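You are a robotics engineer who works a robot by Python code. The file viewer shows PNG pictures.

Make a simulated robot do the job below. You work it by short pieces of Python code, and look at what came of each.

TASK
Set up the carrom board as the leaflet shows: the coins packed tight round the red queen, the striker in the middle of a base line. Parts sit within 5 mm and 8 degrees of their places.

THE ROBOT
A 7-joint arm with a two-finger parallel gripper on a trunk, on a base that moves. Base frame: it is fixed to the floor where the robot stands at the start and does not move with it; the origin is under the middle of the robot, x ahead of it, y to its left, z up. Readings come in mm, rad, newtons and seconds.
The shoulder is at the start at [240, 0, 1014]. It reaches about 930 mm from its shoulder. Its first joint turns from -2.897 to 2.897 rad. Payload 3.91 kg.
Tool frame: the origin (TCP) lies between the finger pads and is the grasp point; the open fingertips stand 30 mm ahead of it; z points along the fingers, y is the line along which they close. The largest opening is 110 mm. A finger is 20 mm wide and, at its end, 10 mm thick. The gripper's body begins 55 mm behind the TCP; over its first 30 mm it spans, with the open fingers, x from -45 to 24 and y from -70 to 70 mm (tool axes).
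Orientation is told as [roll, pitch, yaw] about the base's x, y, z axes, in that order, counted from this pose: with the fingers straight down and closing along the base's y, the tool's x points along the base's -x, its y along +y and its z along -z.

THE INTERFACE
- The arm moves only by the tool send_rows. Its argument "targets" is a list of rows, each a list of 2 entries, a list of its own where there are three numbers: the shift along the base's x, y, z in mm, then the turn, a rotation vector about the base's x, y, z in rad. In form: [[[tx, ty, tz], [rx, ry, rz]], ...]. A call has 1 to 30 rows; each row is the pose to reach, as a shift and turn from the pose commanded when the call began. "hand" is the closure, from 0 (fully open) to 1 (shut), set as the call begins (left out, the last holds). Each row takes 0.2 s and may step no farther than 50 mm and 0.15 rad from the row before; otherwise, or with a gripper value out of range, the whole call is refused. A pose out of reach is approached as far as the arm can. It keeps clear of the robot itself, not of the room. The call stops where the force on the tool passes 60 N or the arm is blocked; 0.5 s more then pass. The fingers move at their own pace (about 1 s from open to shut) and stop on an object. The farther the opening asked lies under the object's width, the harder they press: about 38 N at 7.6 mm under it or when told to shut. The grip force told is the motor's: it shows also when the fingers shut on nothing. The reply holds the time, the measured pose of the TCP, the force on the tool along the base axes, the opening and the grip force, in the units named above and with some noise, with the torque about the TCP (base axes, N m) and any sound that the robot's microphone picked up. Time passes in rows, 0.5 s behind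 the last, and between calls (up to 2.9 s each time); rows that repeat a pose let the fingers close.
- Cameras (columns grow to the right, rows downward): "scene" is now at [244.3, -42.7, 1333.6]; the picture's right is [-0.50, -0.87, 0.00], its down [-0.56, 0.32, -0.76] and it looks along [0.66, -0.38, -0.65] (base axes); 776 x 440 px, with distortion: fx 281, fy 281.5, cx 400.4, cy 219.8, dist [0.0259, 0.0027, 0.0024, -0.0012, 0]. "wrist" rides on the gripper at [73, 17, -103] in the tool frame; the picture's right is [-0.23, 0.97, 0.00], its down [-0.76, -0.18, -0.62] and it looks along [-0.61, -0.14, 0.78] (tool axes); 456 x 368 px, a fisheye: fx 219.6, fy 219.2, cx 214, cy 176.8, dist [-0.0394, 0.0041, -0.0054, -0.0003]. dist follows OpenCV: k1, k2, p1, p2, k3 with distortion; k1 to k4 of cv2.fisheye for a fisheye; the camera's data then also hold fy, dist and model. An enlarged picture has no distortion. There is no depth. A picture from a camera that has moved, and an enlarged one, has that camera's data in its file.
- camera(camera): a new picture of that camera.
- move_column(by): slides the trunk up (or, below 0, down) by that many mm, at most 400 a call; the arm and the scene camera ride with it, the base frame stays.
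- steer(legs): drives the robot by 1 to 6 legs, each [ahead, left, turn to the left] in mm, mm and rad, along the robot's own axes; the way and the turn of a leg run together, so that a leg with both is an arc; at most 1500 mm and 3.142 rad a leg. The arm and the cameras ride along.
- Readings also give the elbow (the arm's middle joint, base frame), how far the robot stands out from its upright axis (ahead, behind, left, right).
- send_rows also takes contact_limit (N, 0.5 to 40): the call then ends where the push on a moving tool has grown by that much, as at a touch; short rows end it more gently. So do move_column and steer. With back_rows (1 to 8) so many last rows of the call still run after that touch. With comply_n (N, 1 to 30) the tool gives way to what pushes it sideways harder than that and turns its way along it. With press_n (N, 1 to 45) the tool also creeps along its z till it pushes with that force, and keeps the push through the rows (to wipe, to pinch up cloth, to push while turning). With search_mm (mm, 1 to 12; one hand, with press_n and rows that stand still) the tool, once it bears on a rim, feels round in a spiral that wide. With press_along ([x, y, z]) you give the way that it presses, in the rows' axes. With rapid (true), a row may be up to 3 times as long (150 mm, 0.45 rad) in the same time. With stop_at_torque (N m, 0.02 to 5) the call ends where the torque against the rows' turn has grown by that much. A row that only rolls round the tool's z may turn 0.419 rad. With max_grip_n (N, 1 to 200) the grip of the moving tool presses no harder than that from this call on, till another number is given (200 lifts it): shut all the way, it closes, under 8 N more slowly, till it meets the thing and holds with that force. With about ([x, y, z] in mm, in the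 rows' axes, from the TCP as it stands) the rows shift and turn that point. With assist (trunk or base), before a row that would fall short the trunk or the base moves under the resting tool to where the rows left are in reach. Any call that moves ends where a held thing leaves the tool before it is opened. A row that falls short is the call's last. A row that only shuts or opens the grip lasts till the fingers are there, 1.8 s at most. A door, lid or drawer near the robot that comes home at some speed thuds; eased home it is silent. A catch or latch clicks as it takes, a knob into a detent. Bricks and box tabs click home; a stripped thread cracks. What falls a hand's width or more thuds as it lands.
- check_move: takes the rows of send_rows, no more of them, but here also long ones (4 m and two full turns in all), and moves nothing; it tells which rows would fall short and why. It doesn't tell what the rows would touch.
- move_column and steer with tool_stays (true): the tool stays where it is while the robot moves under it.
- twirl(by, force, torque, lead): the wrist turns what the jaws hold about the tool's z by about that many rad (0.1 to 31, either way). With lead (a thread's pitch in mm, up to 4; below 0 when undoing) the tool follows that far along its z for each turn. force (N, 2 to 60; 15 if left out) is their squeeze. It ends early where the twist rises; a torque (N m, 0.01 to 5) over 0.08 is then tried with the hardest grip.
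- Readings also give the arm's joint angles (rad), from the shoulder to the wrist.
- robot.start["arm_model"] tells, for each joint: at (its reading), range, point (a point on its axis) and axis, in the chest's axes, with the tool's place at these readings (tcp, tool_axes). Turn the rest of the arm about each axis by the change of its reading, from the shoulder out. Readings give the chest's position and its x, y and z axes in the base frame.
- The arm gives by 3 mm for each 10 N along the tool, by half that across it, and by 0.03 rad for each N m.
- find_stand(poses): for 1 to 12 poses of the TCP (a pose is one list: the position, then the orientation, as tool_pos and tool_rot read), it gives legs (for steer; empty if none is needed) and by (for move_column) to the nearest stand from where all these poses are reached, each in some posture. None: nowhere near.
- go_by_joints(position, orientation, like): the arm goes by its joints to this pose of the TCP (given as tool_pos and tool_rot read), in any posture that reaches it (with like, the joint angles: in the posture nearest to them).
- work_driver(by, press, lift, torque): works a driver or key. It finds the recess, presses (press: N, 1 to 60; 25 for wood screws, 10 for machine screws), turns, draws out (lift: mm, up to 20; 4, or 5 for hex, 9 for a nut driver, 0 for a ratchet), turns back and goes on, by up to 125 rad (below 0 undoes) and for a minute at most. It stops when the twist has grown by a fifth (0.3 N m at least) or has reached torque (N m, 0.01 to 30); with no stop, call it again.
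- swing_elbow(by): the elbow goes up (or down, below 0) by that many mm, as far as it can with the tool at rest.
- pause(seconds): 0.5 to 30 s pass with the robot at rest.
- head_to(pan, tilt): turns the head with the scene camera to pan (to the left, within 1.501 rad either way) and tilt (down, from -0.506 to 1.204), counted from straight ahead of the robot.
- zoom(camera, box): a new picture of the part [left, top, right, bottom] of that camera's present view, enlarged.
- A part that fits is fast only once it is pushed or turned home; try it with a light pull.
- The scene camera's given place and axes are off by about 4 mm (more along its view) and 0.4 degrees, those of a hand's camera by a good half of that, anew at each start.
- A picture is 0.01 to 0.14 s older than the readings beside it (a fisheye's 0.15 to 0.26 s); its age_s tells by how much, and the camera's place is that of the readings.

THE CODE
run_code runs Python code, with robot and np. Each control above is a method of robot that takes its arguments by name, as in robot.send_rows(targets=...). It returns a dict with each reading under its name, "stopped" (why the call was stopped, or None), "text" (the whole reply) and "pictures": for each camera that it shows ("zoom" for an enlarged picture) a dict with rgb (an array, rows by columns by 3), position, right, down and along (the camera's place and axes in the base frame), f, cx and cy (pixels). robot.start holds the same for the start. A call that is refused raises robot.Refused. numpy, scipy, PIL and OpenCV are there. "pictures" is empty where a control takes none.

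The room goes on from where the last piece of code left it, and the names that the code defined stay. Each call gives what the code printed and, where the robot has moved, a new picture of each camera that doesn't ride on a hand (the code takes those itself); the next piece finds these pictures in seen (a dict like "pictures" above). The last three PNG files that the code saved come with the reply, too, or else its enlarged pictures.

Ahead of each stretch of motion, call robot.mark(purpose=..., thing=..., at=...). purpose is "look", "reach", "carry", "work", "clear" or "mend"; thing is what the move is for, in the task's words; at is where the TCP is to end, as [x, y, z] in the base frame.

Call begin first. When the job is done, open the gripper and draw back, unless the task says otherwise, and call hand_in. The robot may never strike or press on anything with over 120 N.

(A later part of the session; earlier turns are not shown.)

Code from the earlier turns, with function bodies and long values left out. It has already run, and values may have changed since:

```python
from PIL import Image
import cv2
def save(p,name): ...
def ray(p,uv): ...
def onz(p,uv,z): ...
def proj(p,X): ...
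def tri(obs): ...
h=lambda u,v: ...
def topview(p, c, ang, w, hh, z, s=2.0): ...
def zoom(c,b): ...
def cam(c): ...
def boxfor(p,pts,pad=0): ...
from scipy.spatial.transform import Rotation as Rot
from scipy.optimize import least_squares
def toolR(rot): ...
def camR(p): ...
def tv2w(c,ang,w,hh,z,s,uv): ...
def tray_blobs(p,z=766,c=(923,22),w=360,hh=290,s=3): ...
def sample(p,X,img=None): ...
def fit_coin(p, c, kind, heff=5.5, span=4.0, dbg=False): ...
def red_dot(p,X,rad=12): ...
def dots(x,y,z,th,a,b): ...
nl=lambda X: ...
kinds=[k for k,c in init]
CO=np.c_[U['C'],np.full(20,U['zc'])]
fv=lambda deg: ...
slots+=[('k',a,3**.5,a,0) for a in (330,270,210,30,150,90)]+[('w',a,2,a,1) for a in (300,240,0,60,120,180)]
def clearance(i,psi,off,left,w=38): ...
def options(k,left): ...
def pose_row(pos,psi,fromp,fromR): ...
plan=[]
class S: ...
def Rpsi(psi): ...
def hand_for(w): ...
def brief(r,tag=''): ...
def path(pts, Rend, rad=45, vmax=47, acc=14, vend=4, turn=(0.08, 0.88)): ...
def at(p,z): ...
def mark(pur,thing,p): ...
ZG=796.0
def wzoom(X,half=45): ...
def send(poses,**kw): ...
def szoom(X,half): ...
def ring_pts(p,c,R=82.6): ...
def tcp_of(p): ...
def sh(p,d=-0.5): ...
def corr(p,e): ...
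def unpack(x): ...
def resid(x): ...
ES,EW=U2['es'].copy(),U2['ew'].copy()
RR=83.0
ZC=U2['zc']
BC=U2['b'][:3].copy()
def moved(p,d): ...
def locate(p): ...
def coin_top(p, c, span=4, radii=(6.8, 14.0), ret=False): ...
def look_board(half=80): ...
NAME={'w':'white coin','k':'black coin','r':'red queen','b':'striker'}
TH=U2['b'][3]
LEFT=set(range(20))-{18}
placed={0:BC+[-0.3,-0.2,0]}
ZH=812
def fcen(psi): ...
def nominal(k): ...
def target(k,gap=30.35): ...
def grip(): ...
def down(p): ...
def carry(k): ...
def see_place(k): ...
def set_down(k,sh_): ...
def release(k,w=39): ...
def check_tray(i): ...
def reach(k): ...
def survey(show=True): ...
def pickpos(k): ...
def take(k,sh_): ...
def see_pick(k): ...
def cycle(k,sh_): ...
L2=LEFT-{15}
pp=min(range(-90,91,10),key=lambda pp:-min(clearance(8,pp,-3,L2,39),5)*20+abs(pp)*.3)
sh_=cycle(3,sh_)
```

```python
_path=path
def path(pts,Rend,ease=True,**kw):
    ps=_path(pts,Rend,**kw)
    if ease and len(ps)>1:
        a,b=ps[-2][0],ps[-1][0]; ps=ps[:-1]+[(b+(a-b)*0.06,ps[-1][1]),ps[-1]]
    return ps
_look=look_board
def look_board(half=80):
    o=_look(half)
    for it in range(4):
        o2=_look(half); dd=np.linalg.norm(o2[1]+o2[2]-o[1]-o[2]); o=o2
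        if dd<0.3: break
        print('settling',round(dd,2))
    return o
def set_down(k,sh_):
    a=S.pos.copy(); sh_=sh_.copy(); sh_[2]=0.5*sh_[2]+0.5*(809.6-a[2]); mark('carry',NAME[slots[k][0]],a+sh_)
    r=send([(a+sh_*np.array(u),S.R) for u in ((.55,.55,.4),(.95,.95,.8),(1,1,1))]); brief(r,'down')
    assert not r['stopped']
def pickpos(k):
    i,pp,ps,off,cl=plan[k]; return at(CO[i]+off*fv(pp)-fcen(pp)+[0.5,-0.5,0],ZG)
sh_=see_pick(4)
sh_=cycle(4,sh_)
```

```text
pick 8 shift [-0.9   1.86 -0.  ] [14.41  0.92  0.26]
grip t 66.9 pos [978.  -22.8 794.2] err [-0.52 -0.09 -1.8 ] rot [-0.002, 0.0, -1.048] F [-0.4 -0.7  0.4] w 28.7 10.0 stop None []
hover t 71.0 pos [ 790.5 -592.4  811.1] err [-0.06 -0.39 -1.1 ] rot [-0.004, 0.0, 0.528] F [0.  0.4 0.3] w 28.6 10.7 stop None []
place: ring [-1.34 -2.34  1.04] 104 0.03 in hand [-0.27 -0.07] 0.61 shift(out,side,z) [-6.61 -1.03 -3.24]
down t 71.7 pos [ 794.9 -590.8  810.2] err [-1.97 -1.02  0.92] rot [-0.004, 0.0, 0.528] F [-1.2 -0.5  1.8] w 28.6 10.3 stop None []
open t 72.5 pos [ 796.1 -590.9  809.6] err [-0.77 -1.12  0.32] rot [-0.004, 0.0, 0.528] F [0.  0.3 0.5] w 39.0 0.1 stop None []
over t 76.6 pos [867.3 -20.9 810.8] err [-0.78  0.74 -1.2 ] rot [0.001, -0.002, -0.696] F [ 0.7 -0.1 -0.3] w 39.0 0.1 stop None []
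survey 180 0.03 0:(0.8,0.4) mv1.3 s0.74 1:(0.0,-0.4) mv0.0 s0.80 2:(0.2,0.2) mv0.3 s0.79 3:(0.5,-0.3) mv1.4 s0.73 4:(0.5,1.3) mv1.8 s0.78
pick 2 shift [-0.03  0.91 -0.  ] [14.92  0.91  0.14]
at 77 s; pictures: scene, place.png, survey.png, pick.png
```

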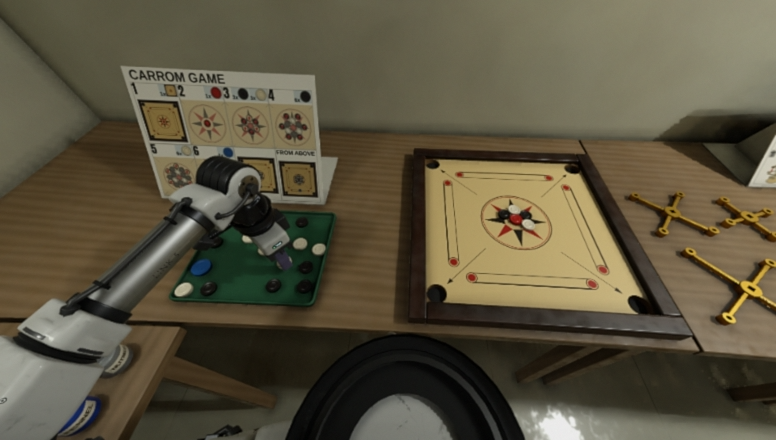

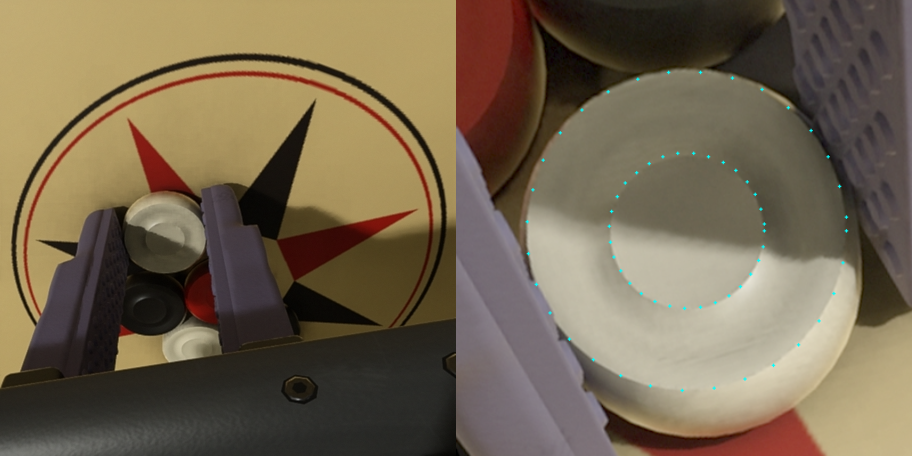

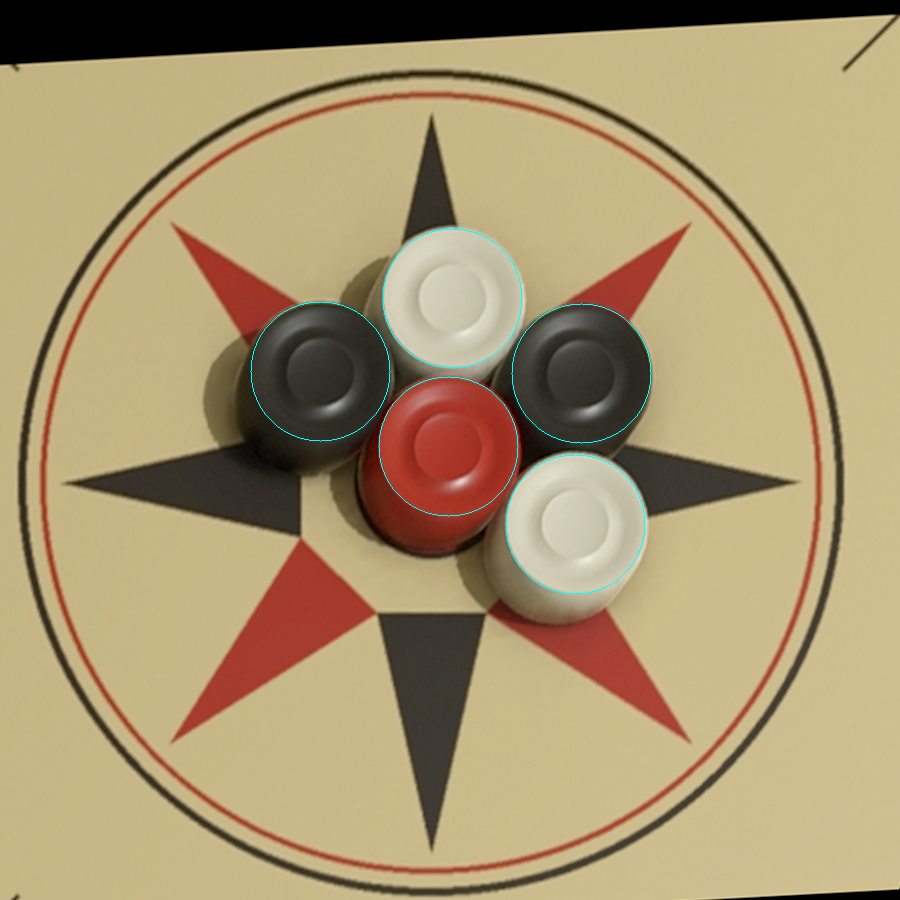

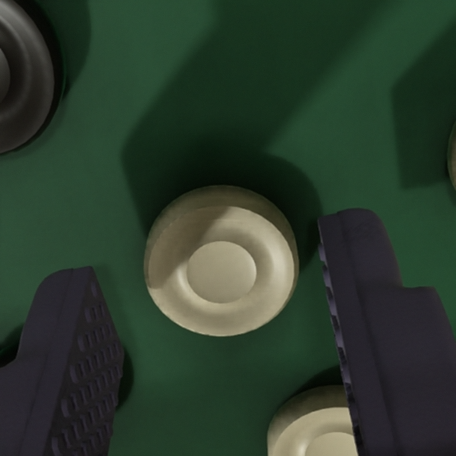

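```python
sh_=take(5,sh_)
pl,d,T,R,n,sd=look_board(); print(d,n,sd,T+d); keep5=pl
for k in placed:
    X,sc=coin_top(pl,at(placed[k],BC[2]+8),span=3); e=X-placed[k]; print(k,round(e@fv(-30),2),round(e@fv(60),2),round(sc,2))
c,R_,P,sd=ring_pts(pl,BC,RR); uv=proj(pl,P)
def rotp(p,rv,d):
    q=moved(p,d); M=Rot.from_rotvec(rv).as_matrix()
    for a in ('right','down','along'): q[a]=M@p[a]
    return q
ff=least_squares(lambda x:np.linalg.norm(onz(rotp(pl,[x[3],x[4],0],x[:3]),uv,BC[2])-BC,axis=1)-RR,np.zeros(5),x_scale='jac'); print(ff.x.tolist(),np.std(ff.fun))
im=topview(pl,BC,TH,180,180,BC[2],5); cv2.circle(im,(450,450),415,(0,255,255),1)
for a in range(0,360,45): cv2.circle(im,(int(450+377*np.cos(np.radians(a))),int(450+377*np.sin(np.radians(a)))),3,(0,0,255),1)
Image.fromarray(im).save('a.png')
```

```text
grip t 78.8 pos [867.7 -20.5 796.1] err [-0.35  0.23  0.1 ] rot [0.001, -0.002, -0.696] F [-0.4 -0.1 -0.1] w 28.7 9.5 stop None []
hover t 82.5 pos [ 809.2 -535.   811.3] err [-2.34  0.71 -0.9 ] rot [0.0, -0.001, -0.527] F [ 1.1  0.  -0.6] w 28.7 9.8 stop None []
place: ring [1.4  0.02 0.63] 110 0.03 in hand [-0.17 -0.1 ] 0.68 shift(out,side,z) [-4.98 -0.26 -3.26]
[1.4  0.02 0.64] 110 0.028185489348215315 [ 810.62 -536.08  811.2 ]
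0 -0.01 0.22 0.73
1 0.0 0.0 0.57
2 -0.06 0.31 0.43
3 -2.07 -2.01 0.25
4 0.31 -0.74 0.07
[-0.030232240405976236, 0.07497528489388385, -0.07300127816415419, -0.0005156774966468844, -0.0002754583586448603] 0.026569241289440756
at 83 s; pictures: scene, place.png, a.png
```

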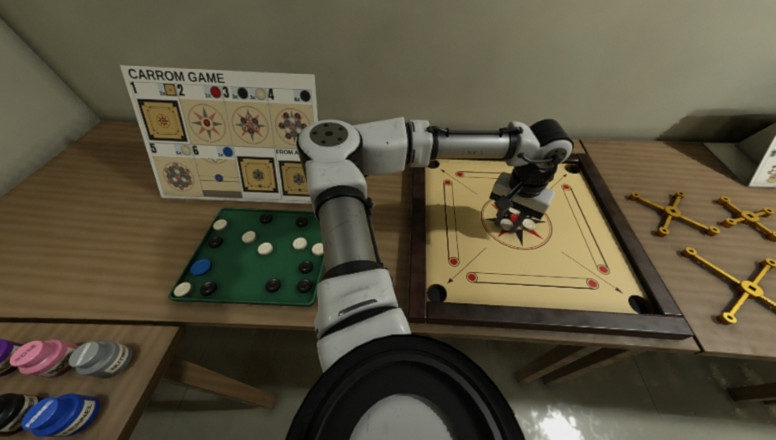

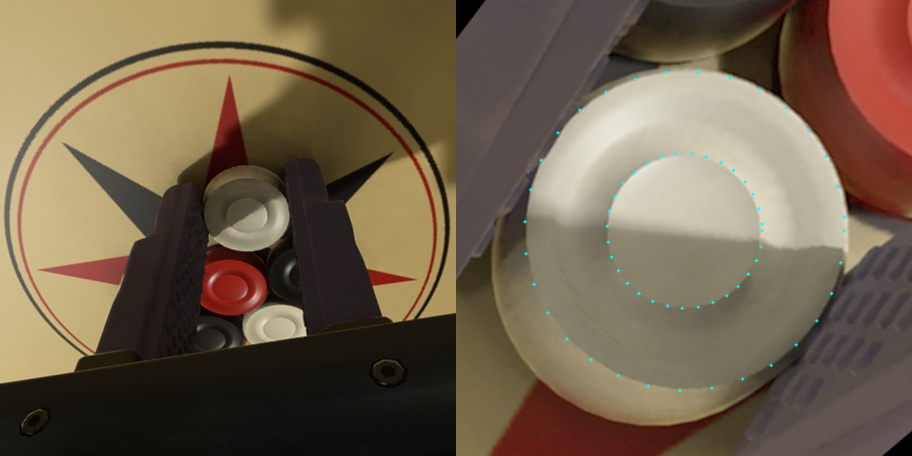

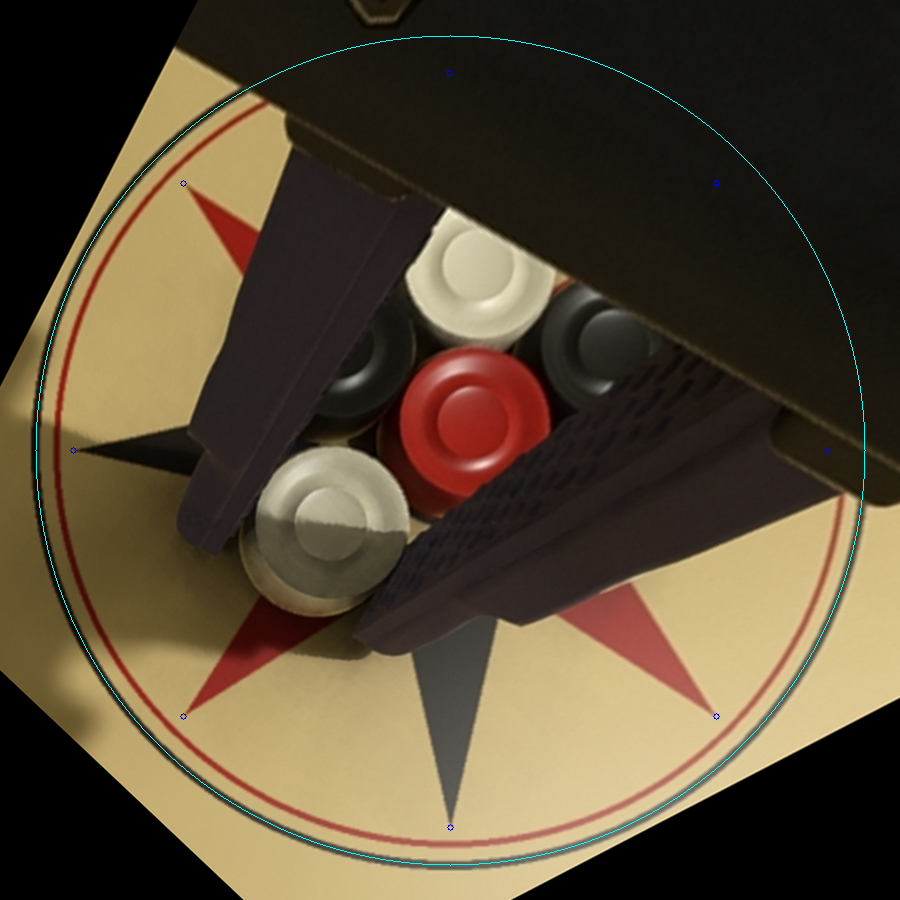

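```python
def where(k,tag=''):
    pl,d,T,R,n,sd=look_board(); X,sc=coin_top(pl,at(S.set,BC[2]+8),span=3); e=X-S.set; o=slots[k][3]
    print(tag,'coin err(out,side)',round(e@fv(o),2),round(e@fv(o+90),2),'s',round(sc,2),'tcp-cmd',T+d-S.pos); return e*[1,1,0],T+d,X
sh_=see_place(5); print('tcp-cmd',T+d-S.pos)
set_down(5,sh_); e,_,_=where(5,'held')
release(5); e,_,_=where(5,'free')
reach(6); survey(); sh_=see_pick(6)
```

```text
place: ring [1.4  0.02 0.63] 110 0.03 in hand [-0.17 -0.1 ] 0.68 shift(out,side,z) [-4.98 -0.26 -3.26]
tcp-cmd [-0.92 -0.37 -1.  ]
down t 83.4 pos [ 814.5 -539.2  808.7] err [-0.47  0.13 -0.57] rot [-0.001, -0.001, -0.526] F [ 0.2 -0.2  2.2] w 28.7 9.9 stop None []
held coin err(out,side) -0.73 0.27 s 0.72 tcp-cmd [-0.88 -0.82 -0.59]
open t 84.2 pos [ 813.5 -540.1  807.4] err [-1.47 -0.77 -1.87] rot [-0.001, -0.001, -0.526] F [ 1.1 -0.9 -0.4] w 38.7 0.2 stop None []
free coin err(out,side) -0.77 0.13 s 0.63 tcp-cmd [-0.84 -0.82 -1.83]
over t 88.2 pos [813.9   1.  809.8] err [-0.87  0.13 -2.2 ] rot [0.0, 0.001, -0.001] F [ 0.   0.3 -0.2] w 38.7 0.2 stop None []
survey 180 0.03 0:(0.8,0.4) mv0.0 s0.75 1:(0.0,-0.4) mv0.0 s0.80 2:(0.2,0.3) mv0.1 s0.80 3:(0.4,-0.3) mv0.1 s0.73 4:(0.5,1.3) mv0.0 s0.76 5:(0.3,-0.4) mv0.5 s0.70
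pick 10 shift [-0.17  0.04 -0.  ] [14.42  1.    0.14]
at 88 s; pictures: scene, place.png, survey.png, pick.png
```

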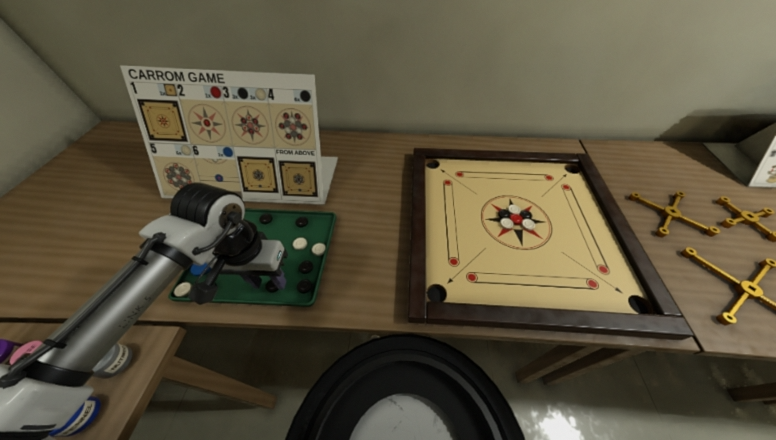

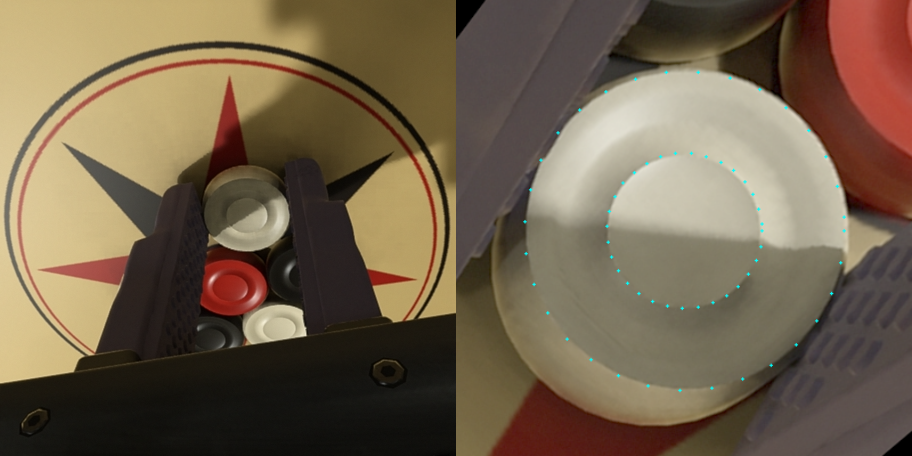

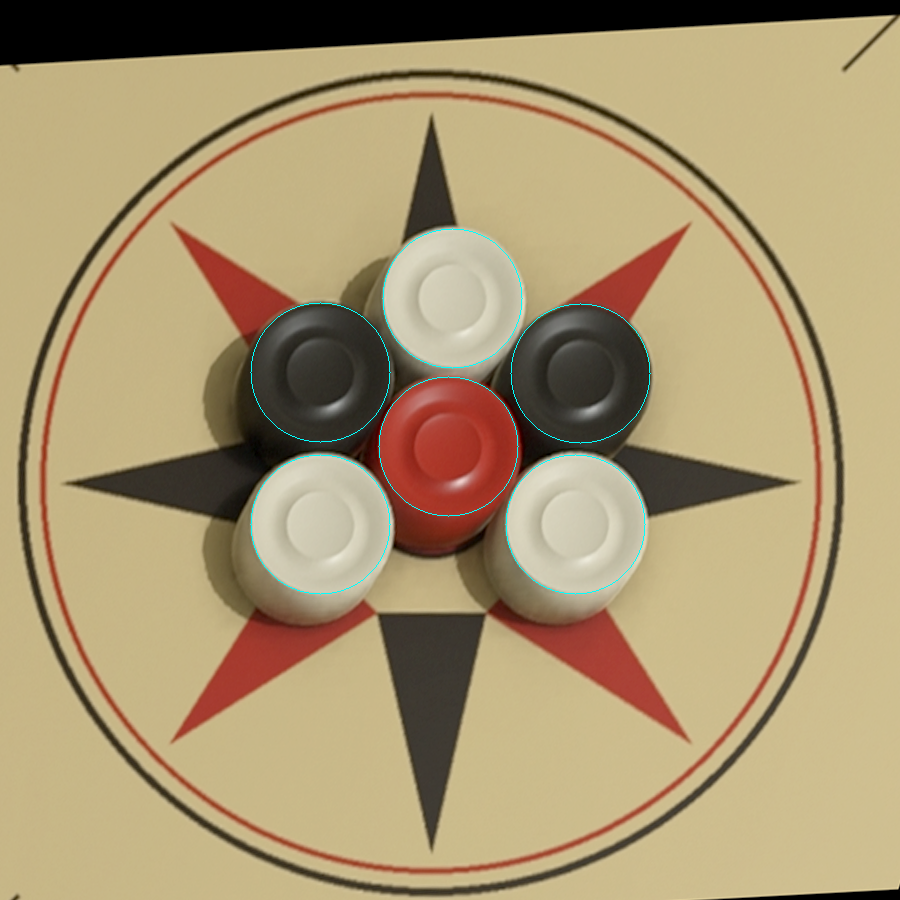

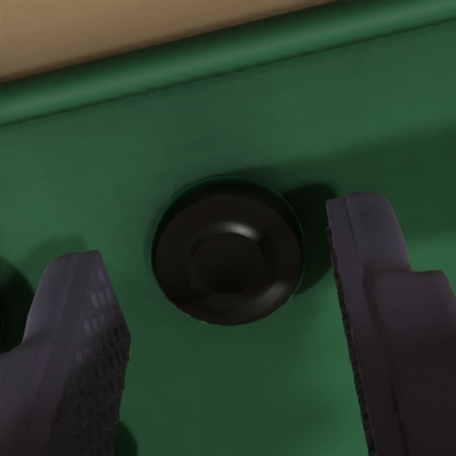

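```python
TOPZ=22.9; ZSET=810.0; PUSHD=23.6
def set_down(k,sh_):
    a=S.pos.copy(); sh_=sh_+0.5*fv(slots[k][3]); sh_[2]=0.4*sh_[2]+0.6*(ZSET-a[2]); mark('carry',NAME[slots[k][0]],a+sh_)
    r=send([(a+sh_*np.array(u),S.R) for u in ((.5,.5,.4),(.9,.9,.8),(1,1,1))]); brief(r,'down')
    assert not r['stopped']
def grip():
    r=send([(S.pos,S.R)],hand=1.0,max_grip_n=12); brief(r,'grip'); return r
def push(k):
    o=fv(slots[k][3]); ps=plan[k][2]; a=S.pos.copy()
    mark('work',NAME[slots[k][0]],a+(PUSHD-4-8.5)*o)
    r=send([(a+u*(22.5*o+[0,0,0.5]),S.R) for u in (.25,.75,1)]); assert not r['stopped']
    r=send([(S.pos,S.R)],hand=hand_for(13),max_grip_n=200); brief(r,'narrow'); assert r['grip_width']<17
    e,Tb,X=where(k,'before push')
    sh_=(S.tg+PUSHD*o-Tb-fcen(ps))*[1,1,0]; print('push',round(sh_@o,2),round(sh_@fv(slots[k][3]+90),2),'tip height',round(Tb[2]-29.4-BC[2],2))
    assert -15<sh_@o<-8 and np.linalg.norm(e)<3
    a=S.pos.copy(); r=send([(a+u*sh_,S.R) for u in (.2,.48,.74,.92,.99,1)]); brief(r,'pushed'); assert not r['stopped']
    S.set=S.tg.copy(); e,Tb,X=where(k,'after push'); print('finger-coin',round((Tb+fcen(ps)-X)@o,2)); return e
sh_=take(6,sh_); assert S.ok
set_down(6,sh_); release(6); e=push(6)
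Image.fromarray(wzoom(S.tg+[0,0,4],45)['rgb']).resize((912,912),Image.LANCZOS).save('a.png')
```

```text
grip t 90.4 pos [812.9   1.2 794.7] err [-1.69  0.3  -1.3 ] rot [0.0, 0.001, -0.001] F [0.3 0.2 0.3] w 28.8 10.3 stop None []
hover t 94.3 pos [ 775.2 -555.6  810.9] err [-1.18 -1.22 -1.3 ] rot [0.0, 0.001, -0.001] F [ 0.8 -0.1  0.5] w 28.8 9.8 stop None []
place: ring [-1.84 -0.55  1.47] 88 0.03 in hand [ 0.5 -0.1] 0.74 shift(out,side,z) [-5.42 -0.94 -3.1 ]
down t 95.3 pos [ 781.  -554.2  808.8] err [-0.33  0.94 -0.84] rot [0.0, 0.001, -0.001] F [-0.4  0.3  0.3] w 28.8 10.1 stop None []
open t 96.1 pos [ 780.9 -554.2  808.8] err [-0.43  0.94 -0.84] rot [0.0, 0.001, -0.001] F [ 0.3 -0.5  0.9] w 38.9 0.1 stop None []
narrow t 97.9 pos [ 760.6 -546.9  810.2] err [0.48 0.73 0.06] rot [0.0, 0.001, -0.001] F [ 0.2  0.  -0.1] w 12.7 0.0 stop None []
before push coin err(out,side) -0.3 -1.2 s 0.58 tcp-cmd [-0.21 -0.13 -1.62]
push -10.73 1.42 tip height 1.48
pushed t 99.2 pos [ 767.7 -553.6  809.9] err [-2.07 -1.05 -0.24] rot [0.0, 0.001, -0.001] F [-0.1 -0.7  0.3] w 12.7 0.1 stop None []
after push coin err(out,side) 1.4 0.3 s 0.3 tcp-cmd [-1.32 -0.35 -1.53]
finger-coin 23.18
at 99 s; pictures: scene, place.png, a.png
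```

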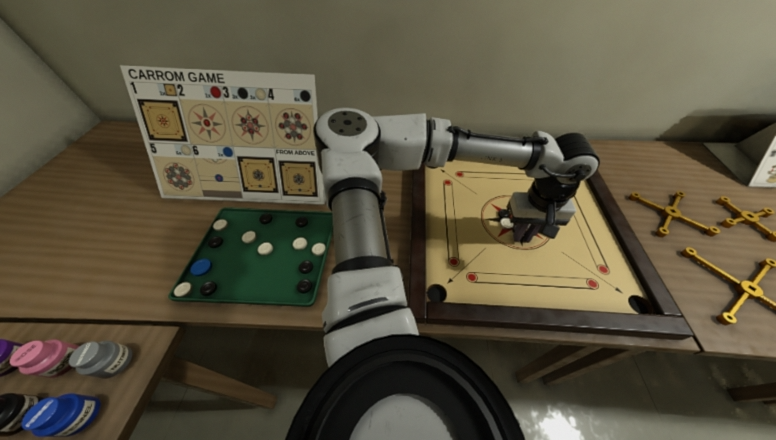

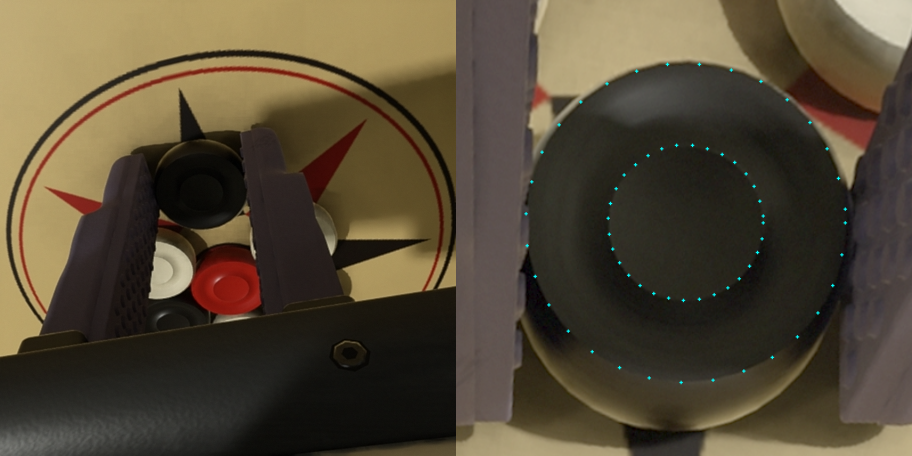

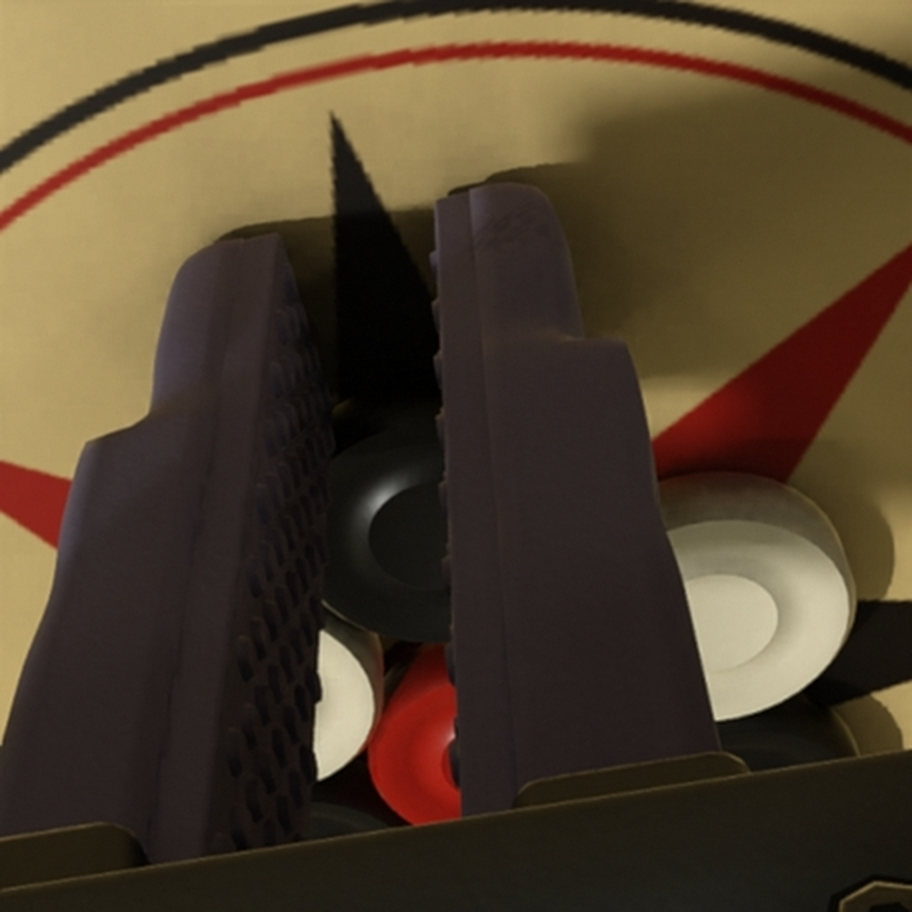

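```python
a=S.pos.copy(); r=send([(a-u*1.5*fv(180),S.R) for u in (.8,1)]); brief(r)
PUSHD=22.5
def retune(k,prev,need=6):
    i,pp,ps,off,cl=plan[k]
    pp=min(range(-90,91,5),key=lambda pp:-min(clearance(i,pp,off,LEFT,39),need)*20+abs(pp-ps)*.15+abs(pp-prev)*.15+abs(pp)*.1)
    plan[k]=(i,pp,ps,off,clearance(i,pp,off,LEFT,39)); print('plan',k,plan[k])
def reach(k,back=None,w=39):
    check_tray(plan[k][0]); g=pickpos(k); mark('reach',NAME[slots[k][0]],g)
    p=S.pos if back is None else S.pos+6*back
    pts=([] if back is None else [p+[0,0,6]])+[at(p,875),at(g,875),at(g,ZH)]
    r=send(path(pts,Rpsi(plan[k][1]),turn=(0.05,0.95)),hand=hand_for(w)); brief(r,'over'); assert not r['stopped'] and abs(r['grip_width']-w)<1.5
retune(7,0,4)
reach(7,fv(180)); survey(); sh_=see_pick(7)
zc=wzoom(CO[0],38); pc=corr(zc,EW); print(nl(pc['position']),nl(CO[0]),fit_coin(pc,CO[0],'w'))
Image.fromarray(np.clip(topview(pc,CO[0],TH,80,80,ZC+4,10)*1.5,0,255).astype(np.uint8)).save('corner.png')
```

```text
t 99.8 pos [ 771.3 -552.7  808.5] err [ 0.12  0.35 -1.64] rot [0.0, 0.001, -0.001] F [-0.1  0.6 -0.5] w 12.7 0.0 stop None []
plan 7 (9, -20, -30, 3, np.float64(4.467772615501367))
over t 104.6 pos [851.3 123.3 810.9] err [-0.85  0.74 -1.1 ] rot [-0.002, 0.0, -0.345] F [ 0.3  0.2 -0.2] w 38.8 0.0 stop None []
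survey 180 0.03 0:(0.8,0.4) mv0.0 s0.75 1:(0.0,-0.4) mv0.0 s0.78 2:(0.3,0.2) mv0.1 s0.80 3:(0.5,-0.3) mv0.1 s0.74 4:(0.7,1.1) mv0.3 s0.76 5:(0.3,-0.4) mv0.0 s0.69 6:(-0.4,-0.4) mv0.9 s0.73
pick 9 shift [ 1.23 -1.03 -0.  ] [14.58  1.    0.16]
[697.05 441.17 912.1 ] [753.38 448.49 767.96] (array([859.76, 171.11, 767.96]), np.float64(14.765017389926937), np.float64(0.65625), np.float64(0.18559211611812296))
at 105 s; pictures: scene, survey.png, pick.png, corner.png
```

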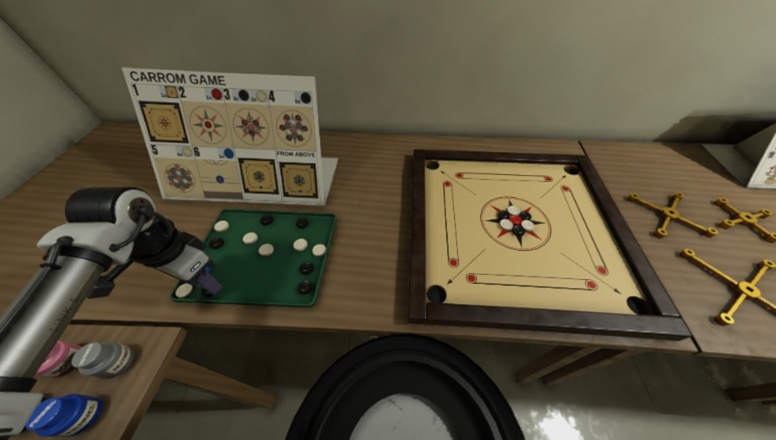

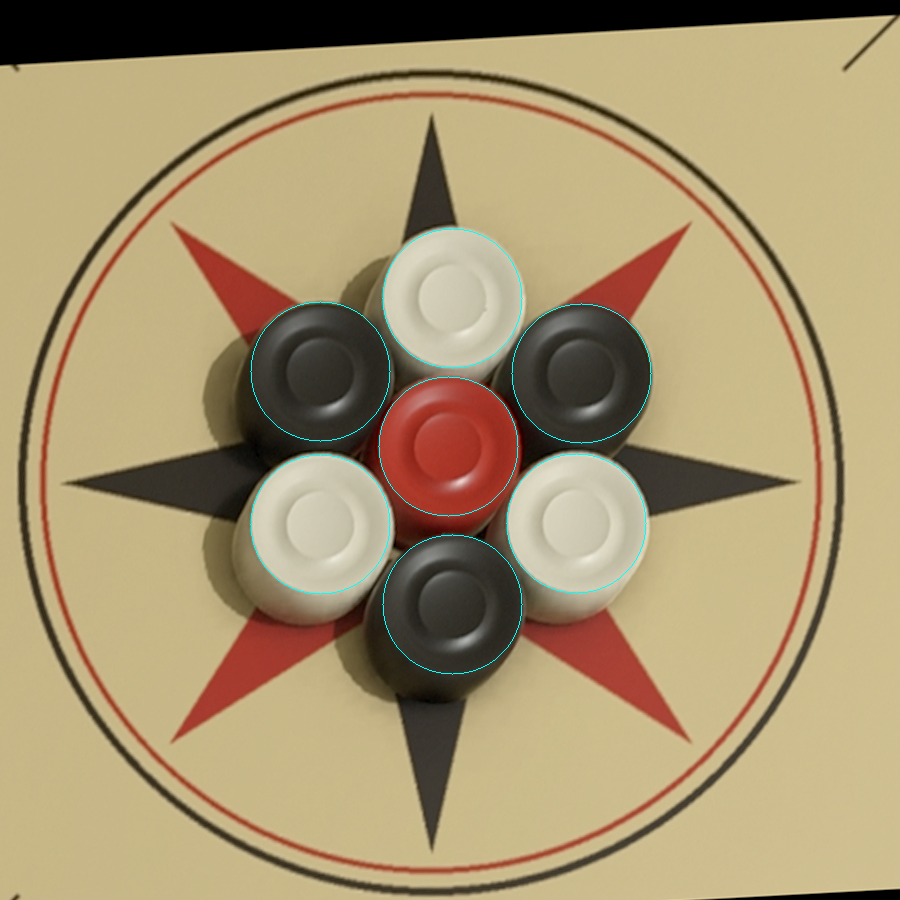

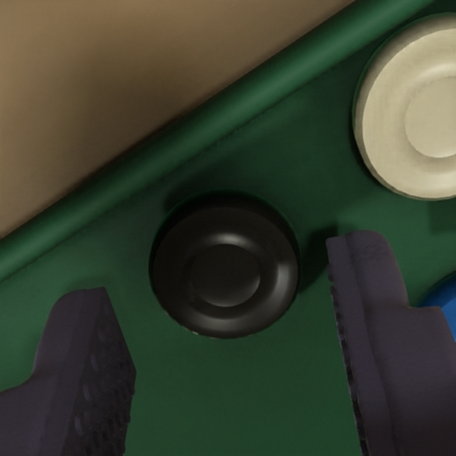

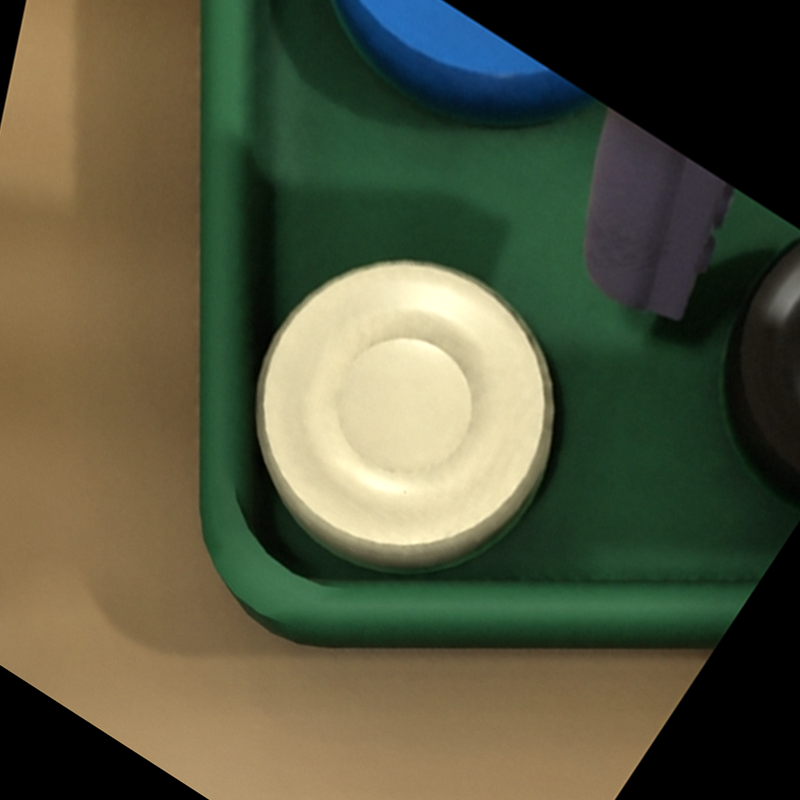

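```python
target.__defaults__=(30.0,)
def cycle(k,sh_,need=5):
    S.sh=take(k,sh_); assert S.ok
    set_down(k,S.sh); release(k); back=None
    if slots[k][4]: push(k); back=fv(slots[k][3])
    retune(k+1,plan[k][2],need); reach(k+1,back); worst=survey(); S.sh=see_pick(k+1); assert worst<2.5
    return S.sh
sh_=cycle(7,sh_); sh_=cycle(8,sh_)
```

```text
grip t 107.0 pos [853.2 120.3 795. ] err [-0.18 -1.23 -1.  ] rot [0.0, -0.001, -0.349] F [ 0.   0.4 -0.3] w 29.1 9.7 stop None []
hover t 111.8 pos [ 860.9 -616.7  811. ] err [-0.12  0.35 -1.2 ] rot [-0.004, -0.001, -0.527] F [0.3 0.9 0.5] w 28.9 9.6 stop None []
place: ring [ 0.34 -1.7   1.62] 123 0.03 in hand [-2.1  -0.17] 0.69 shift(out,side,z) [-3.47  0.15 -2.41]
down t 112.5 pos [ 858.7 -613.1  809.6] err [-0.51  1.59 -0.32] rot [-0.004, -0.001, -0.527] F [ 0.  -0.3 -1. ] w 28.9 9.0 stop None []
open t 113.3 pos [ 859.4 -614.2  808.3] err [ 0.19  0.49 -1.62] rot [-0.004, -0.001, -0.527] F [0.6 0.1 0.5] w 38.8 0.0 stop None []
plan 8 (16, -15, -90, 3, np.float64(5.805002907499329))
over t 117.4 pos [972.7 -70.7 811.5] err [-2.18  0.47 -0.5 ] rot [0.0, -0.002, -0.264] F [-0.3  0.7 -0.5] w 38.8 0.0 stop None []
survey 180 0.05 0:(0.8,0.4) mv0.0 s0.74 1:(0.1,-0.5) mv0.1 s0.76 2:(0.3,0.2) mv0.0 s0.76 3:(0.5,-0.4) mv0.1 s0.72 4:(0.6,1.1) mv0.1 s0.77 5:(0.3,-0.4) mv0.0 s0.69 6:(-0.4,-0.4) mv0.0 s0.73 7:(0.0,0.2) mv0.2 s0.80
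pick 16 shift [ 0.52  0.1  -0.  ] [14.5   1.    0.15]
grip t 119.7 pos [974.9 -71.1 794.1] err [-0.5  -0.03 -1.9 ] rot [0.0, -0.002, -0.264] F [ 0.3  0.1 -0.9] w 28.6 10.8 stop None []
hover t 123.9 pos [ 800.1 -628.3  811. ] err [-1.42  0.54 -1.2 ] rot [-0.002, -0.002, -1.569] F [-0.1 -0.5 -0.6] w 28.6 10.7 stop None []
place: ring [ 1.76 -2.74 -0.73] 121 0.03 in hand [-0.6 -0.2] 0.78 shift(out,side,z) [-5.64  0.68 -1.34]
down t 124.9 pos [ 803.8 -623.5  810.2] err [-0.08  0.72 -0.14] rot [-0.002, -0.002, -1.569] F [-1.1 -0.2  0.1] w 28.6 10.3 stop None []
open t 125.7 pos [ 803.7 -623.6  810.2] err [-0.18  0.62 -0.14] rot [-0.002, -0.002, -1.569] F [ 0.3  0.6 -0.3] w 38.9 0.1 stop None []
plan 9 (17, 0, 30, -3, np.float64(13.80356662615327))
over t 130.1 pos [1003.9   15.1  811.2] err [-0.54  0.15 -0.8 ] rot [0.003, 0.005, -0.003] F [-0.8  0.3  0.3] w 38.9 0.0 stop None []
survey 180 0.05 0:(0.8,0.4) mv0.0 s0.75 1:(0.1,-0.5) mv0.0 s0.76 2:(0.2,0.2) mv0.1 s0.74 3:(0.5,-0.4) mv0.0 s0.73 4:(0.6,1.1) mv0.0 s0.73 5:(0.3,-0.4) mv0.0 s0.69 6:(-0.4,-0.4) mv0.0 s0.73 7:(0.0,0.2) mv0.0 s0.80 8:(0.9,0.0) mv0.9 s0.83
pick 17 shift [-0.02 -0.81 -0.  ] [14.57  0.97  0.15]
at 130 s; pictures: scene, place.png, survey.png, pick.png
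```

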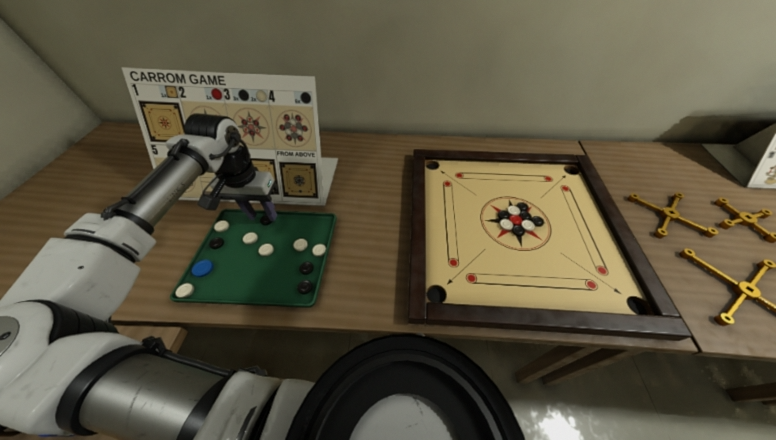

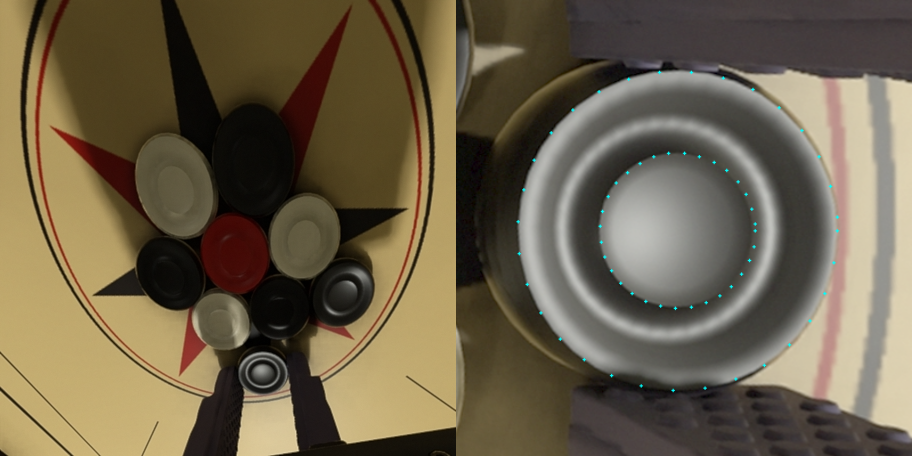

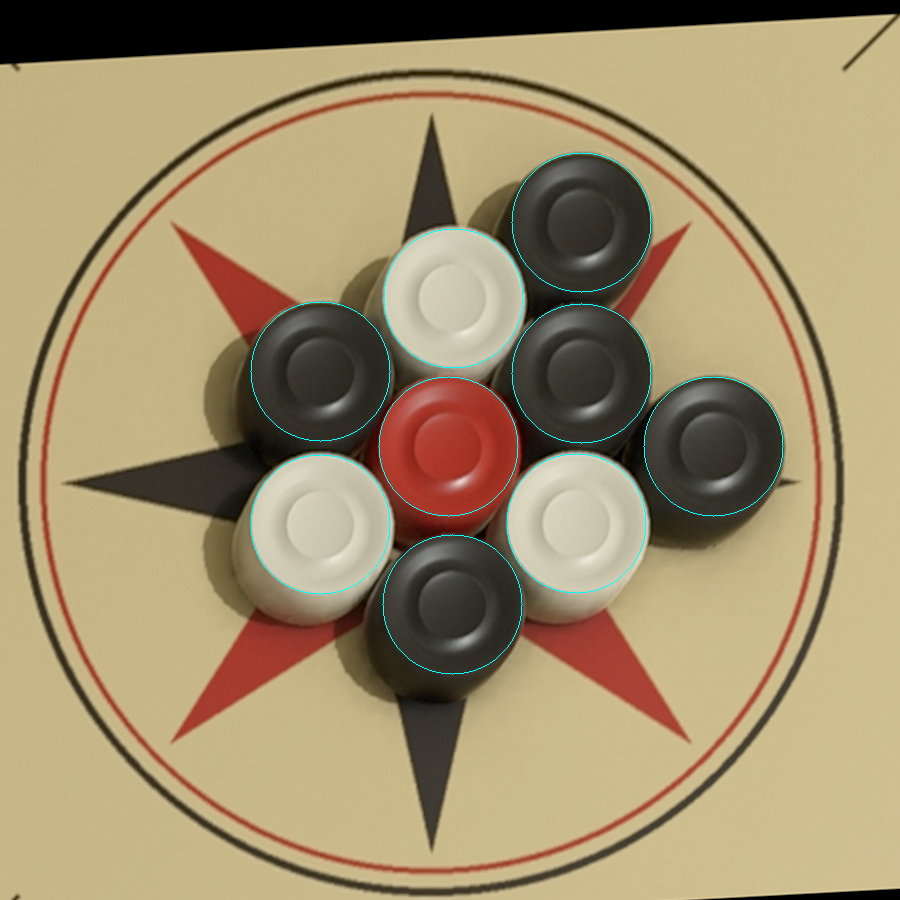

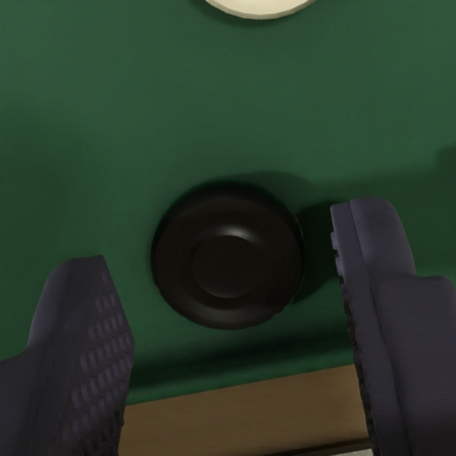

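```python
ZSET=809.6
def take(k,sh_):
    down(S.pos+0.75*sh_); r=grip(); assert 26<r['grip_width']<31 and r['finger_force']>5 and r['contact_force'][2]<6
    carry(k); return see_place(k)
sh_=cycle(9,sh_); sh_=cycle(10,sh_)
```

```text
grip t 132.2 pos [1002.5   14.1  794.2] err [-1.92 -0.24 -1.8 ] rot [0.003, 0.003, -0.003] F [ 0.2 -0.8  0.7] w 29.1 10.3 stop None []
hover t 136.6 pos [ 760.7 -580.1  810.6] err [-1.45  1.55 -1.6 ] rot [-0.002, 0.002, 0.525] F [-0.8  0.2 -0.7] w 29.1 10.2 stop None []
place: ring [-0.55 -1.82  0.64] 70 0.03 in hand [-0.36 -0.02] 0.66 shift(out,side,z) [-6.38  0.27 -3.15]
down t 137.6 pos [ 767.2 -580.5  809.3] err [-0.78  0.35 -0.08] rot [-0.002, 0.002, 0.525] F [-1.   0.3  3.1] w 29.1 10.8 stop None []
open t 138.4 pos [ 767.2 -580.5  807.7] err [-0.78  0.35 -1.68] rot [-0.002, 0.002, 0.525] F [-0.1  0.1 -0.4] w 38.9 0.0 stop None []
plan 10 (12, 65, 30, 3, np.float64(5.104732089702207))
over t 142.3 pos [842.6 -65.6 811.5] err [-1.19  0.44 -0.5 ] rot [-0.003, 0.001, 1.132] F [-0.2 -0.1  0.3] w 38.9 0.0 stop None []
survey 180 0.05 0:(0.8,0.4) mv0.0 s0.76 1:(0.1,-0.5) mv0.0 s0.76 2:(0.2,0.2) mv0.0 s0.75 3:(0.4,-0.4) mv0.1 s0.73 4:(0.7,1.1) mv0.1 s0.74 5:(0.3,-0.4) mv0.0 s0.69 6:(-0.2,-0.0) mv0.4 s0.71 7:(0.0,0.2) mv0.0 s0.80 8:(1.0,-0.1) mv0.1 s0.84 9:(0.0,0.6) mv0.7 s0.79
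pick 12 shift [ 1.98 -0.49 -0.  ] [14.49  0.95  0.17]
grip t 144.4 pos [843.8 -67.1 794.3] err [-1.47 -0.69 -1.7 ] rot [-0.003, 0.001, 1.132] F [-0.6  0.5  0.4] w 29.2 10.1 stop None []
hover t 148.3 pos [ 879.4 -558.4  811.7] err [-1.16  1.22 -0.5 ] rot [-0.001, -0.002, 0.524] F [ 0.3  0.  -0.3] w 29.1 10.4 stop None []
place: ring [ 0.4  -0.55  0.04] 115 0.03 in hand [-0.22  0.01] 0.71 shift(out,side,z) [-4.23  0.08 -2.52]
down t 149.0 pos [ 876.5 -561.6  809.4] err [-0.37 -1.38 -0.23] rot [-0.001, 0.0, 0.524] F [ 0.2  0.9 -0.2] w 29.1 9.7 stop None []
open t 149.8 pos [ 876.4 -561.6  809.4] err [-0.47 -1.38 -0.23] rot [-0.001, 0.0, 0.524] F [ 0.3 -0.6  0.1] w 38.8 0.1 stop None []
plan 11 (11, -85, -30, -3, np.float64(5.254771618193445))
over t 154.0 pos [798.  -60.1 810.7] err [-0.88  0.08 -1.3 ] rot [-0.002, -0.002, -1.487] F [-0.3 -0.1  0.4] w 38.8 0.1 stop None []
survey 180 0.04 0:(0.8,0.4) mv0.0 s0.75 1:(0.1,-0.5) mv0.0 s0.74 2:(0.2,0.2) mv0.0 s0.75 3:(0.5,-0.4) mv0.1 s0.69 4:(0.6,1.1) mv0.1 s0.75 5:(0.3,-0.4) mv0.0 s0.69 6:(-0.2,-0.1) mv0.1 s0.71 7:(0.0,0.2) mv0.0 s0.80 8:(1.0,-0.0) mv0.1 s0.84 9:(-0.1,0.6) mv0.1 s0.80 10:(0.5,0.8) mv0.9 s0.77
pick 11 shift [ 0.68  0.76 -0.  ] [14.55  1.    0.21]
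at 154 s; pictures: scene, place.png, survey.png, pick.png
```

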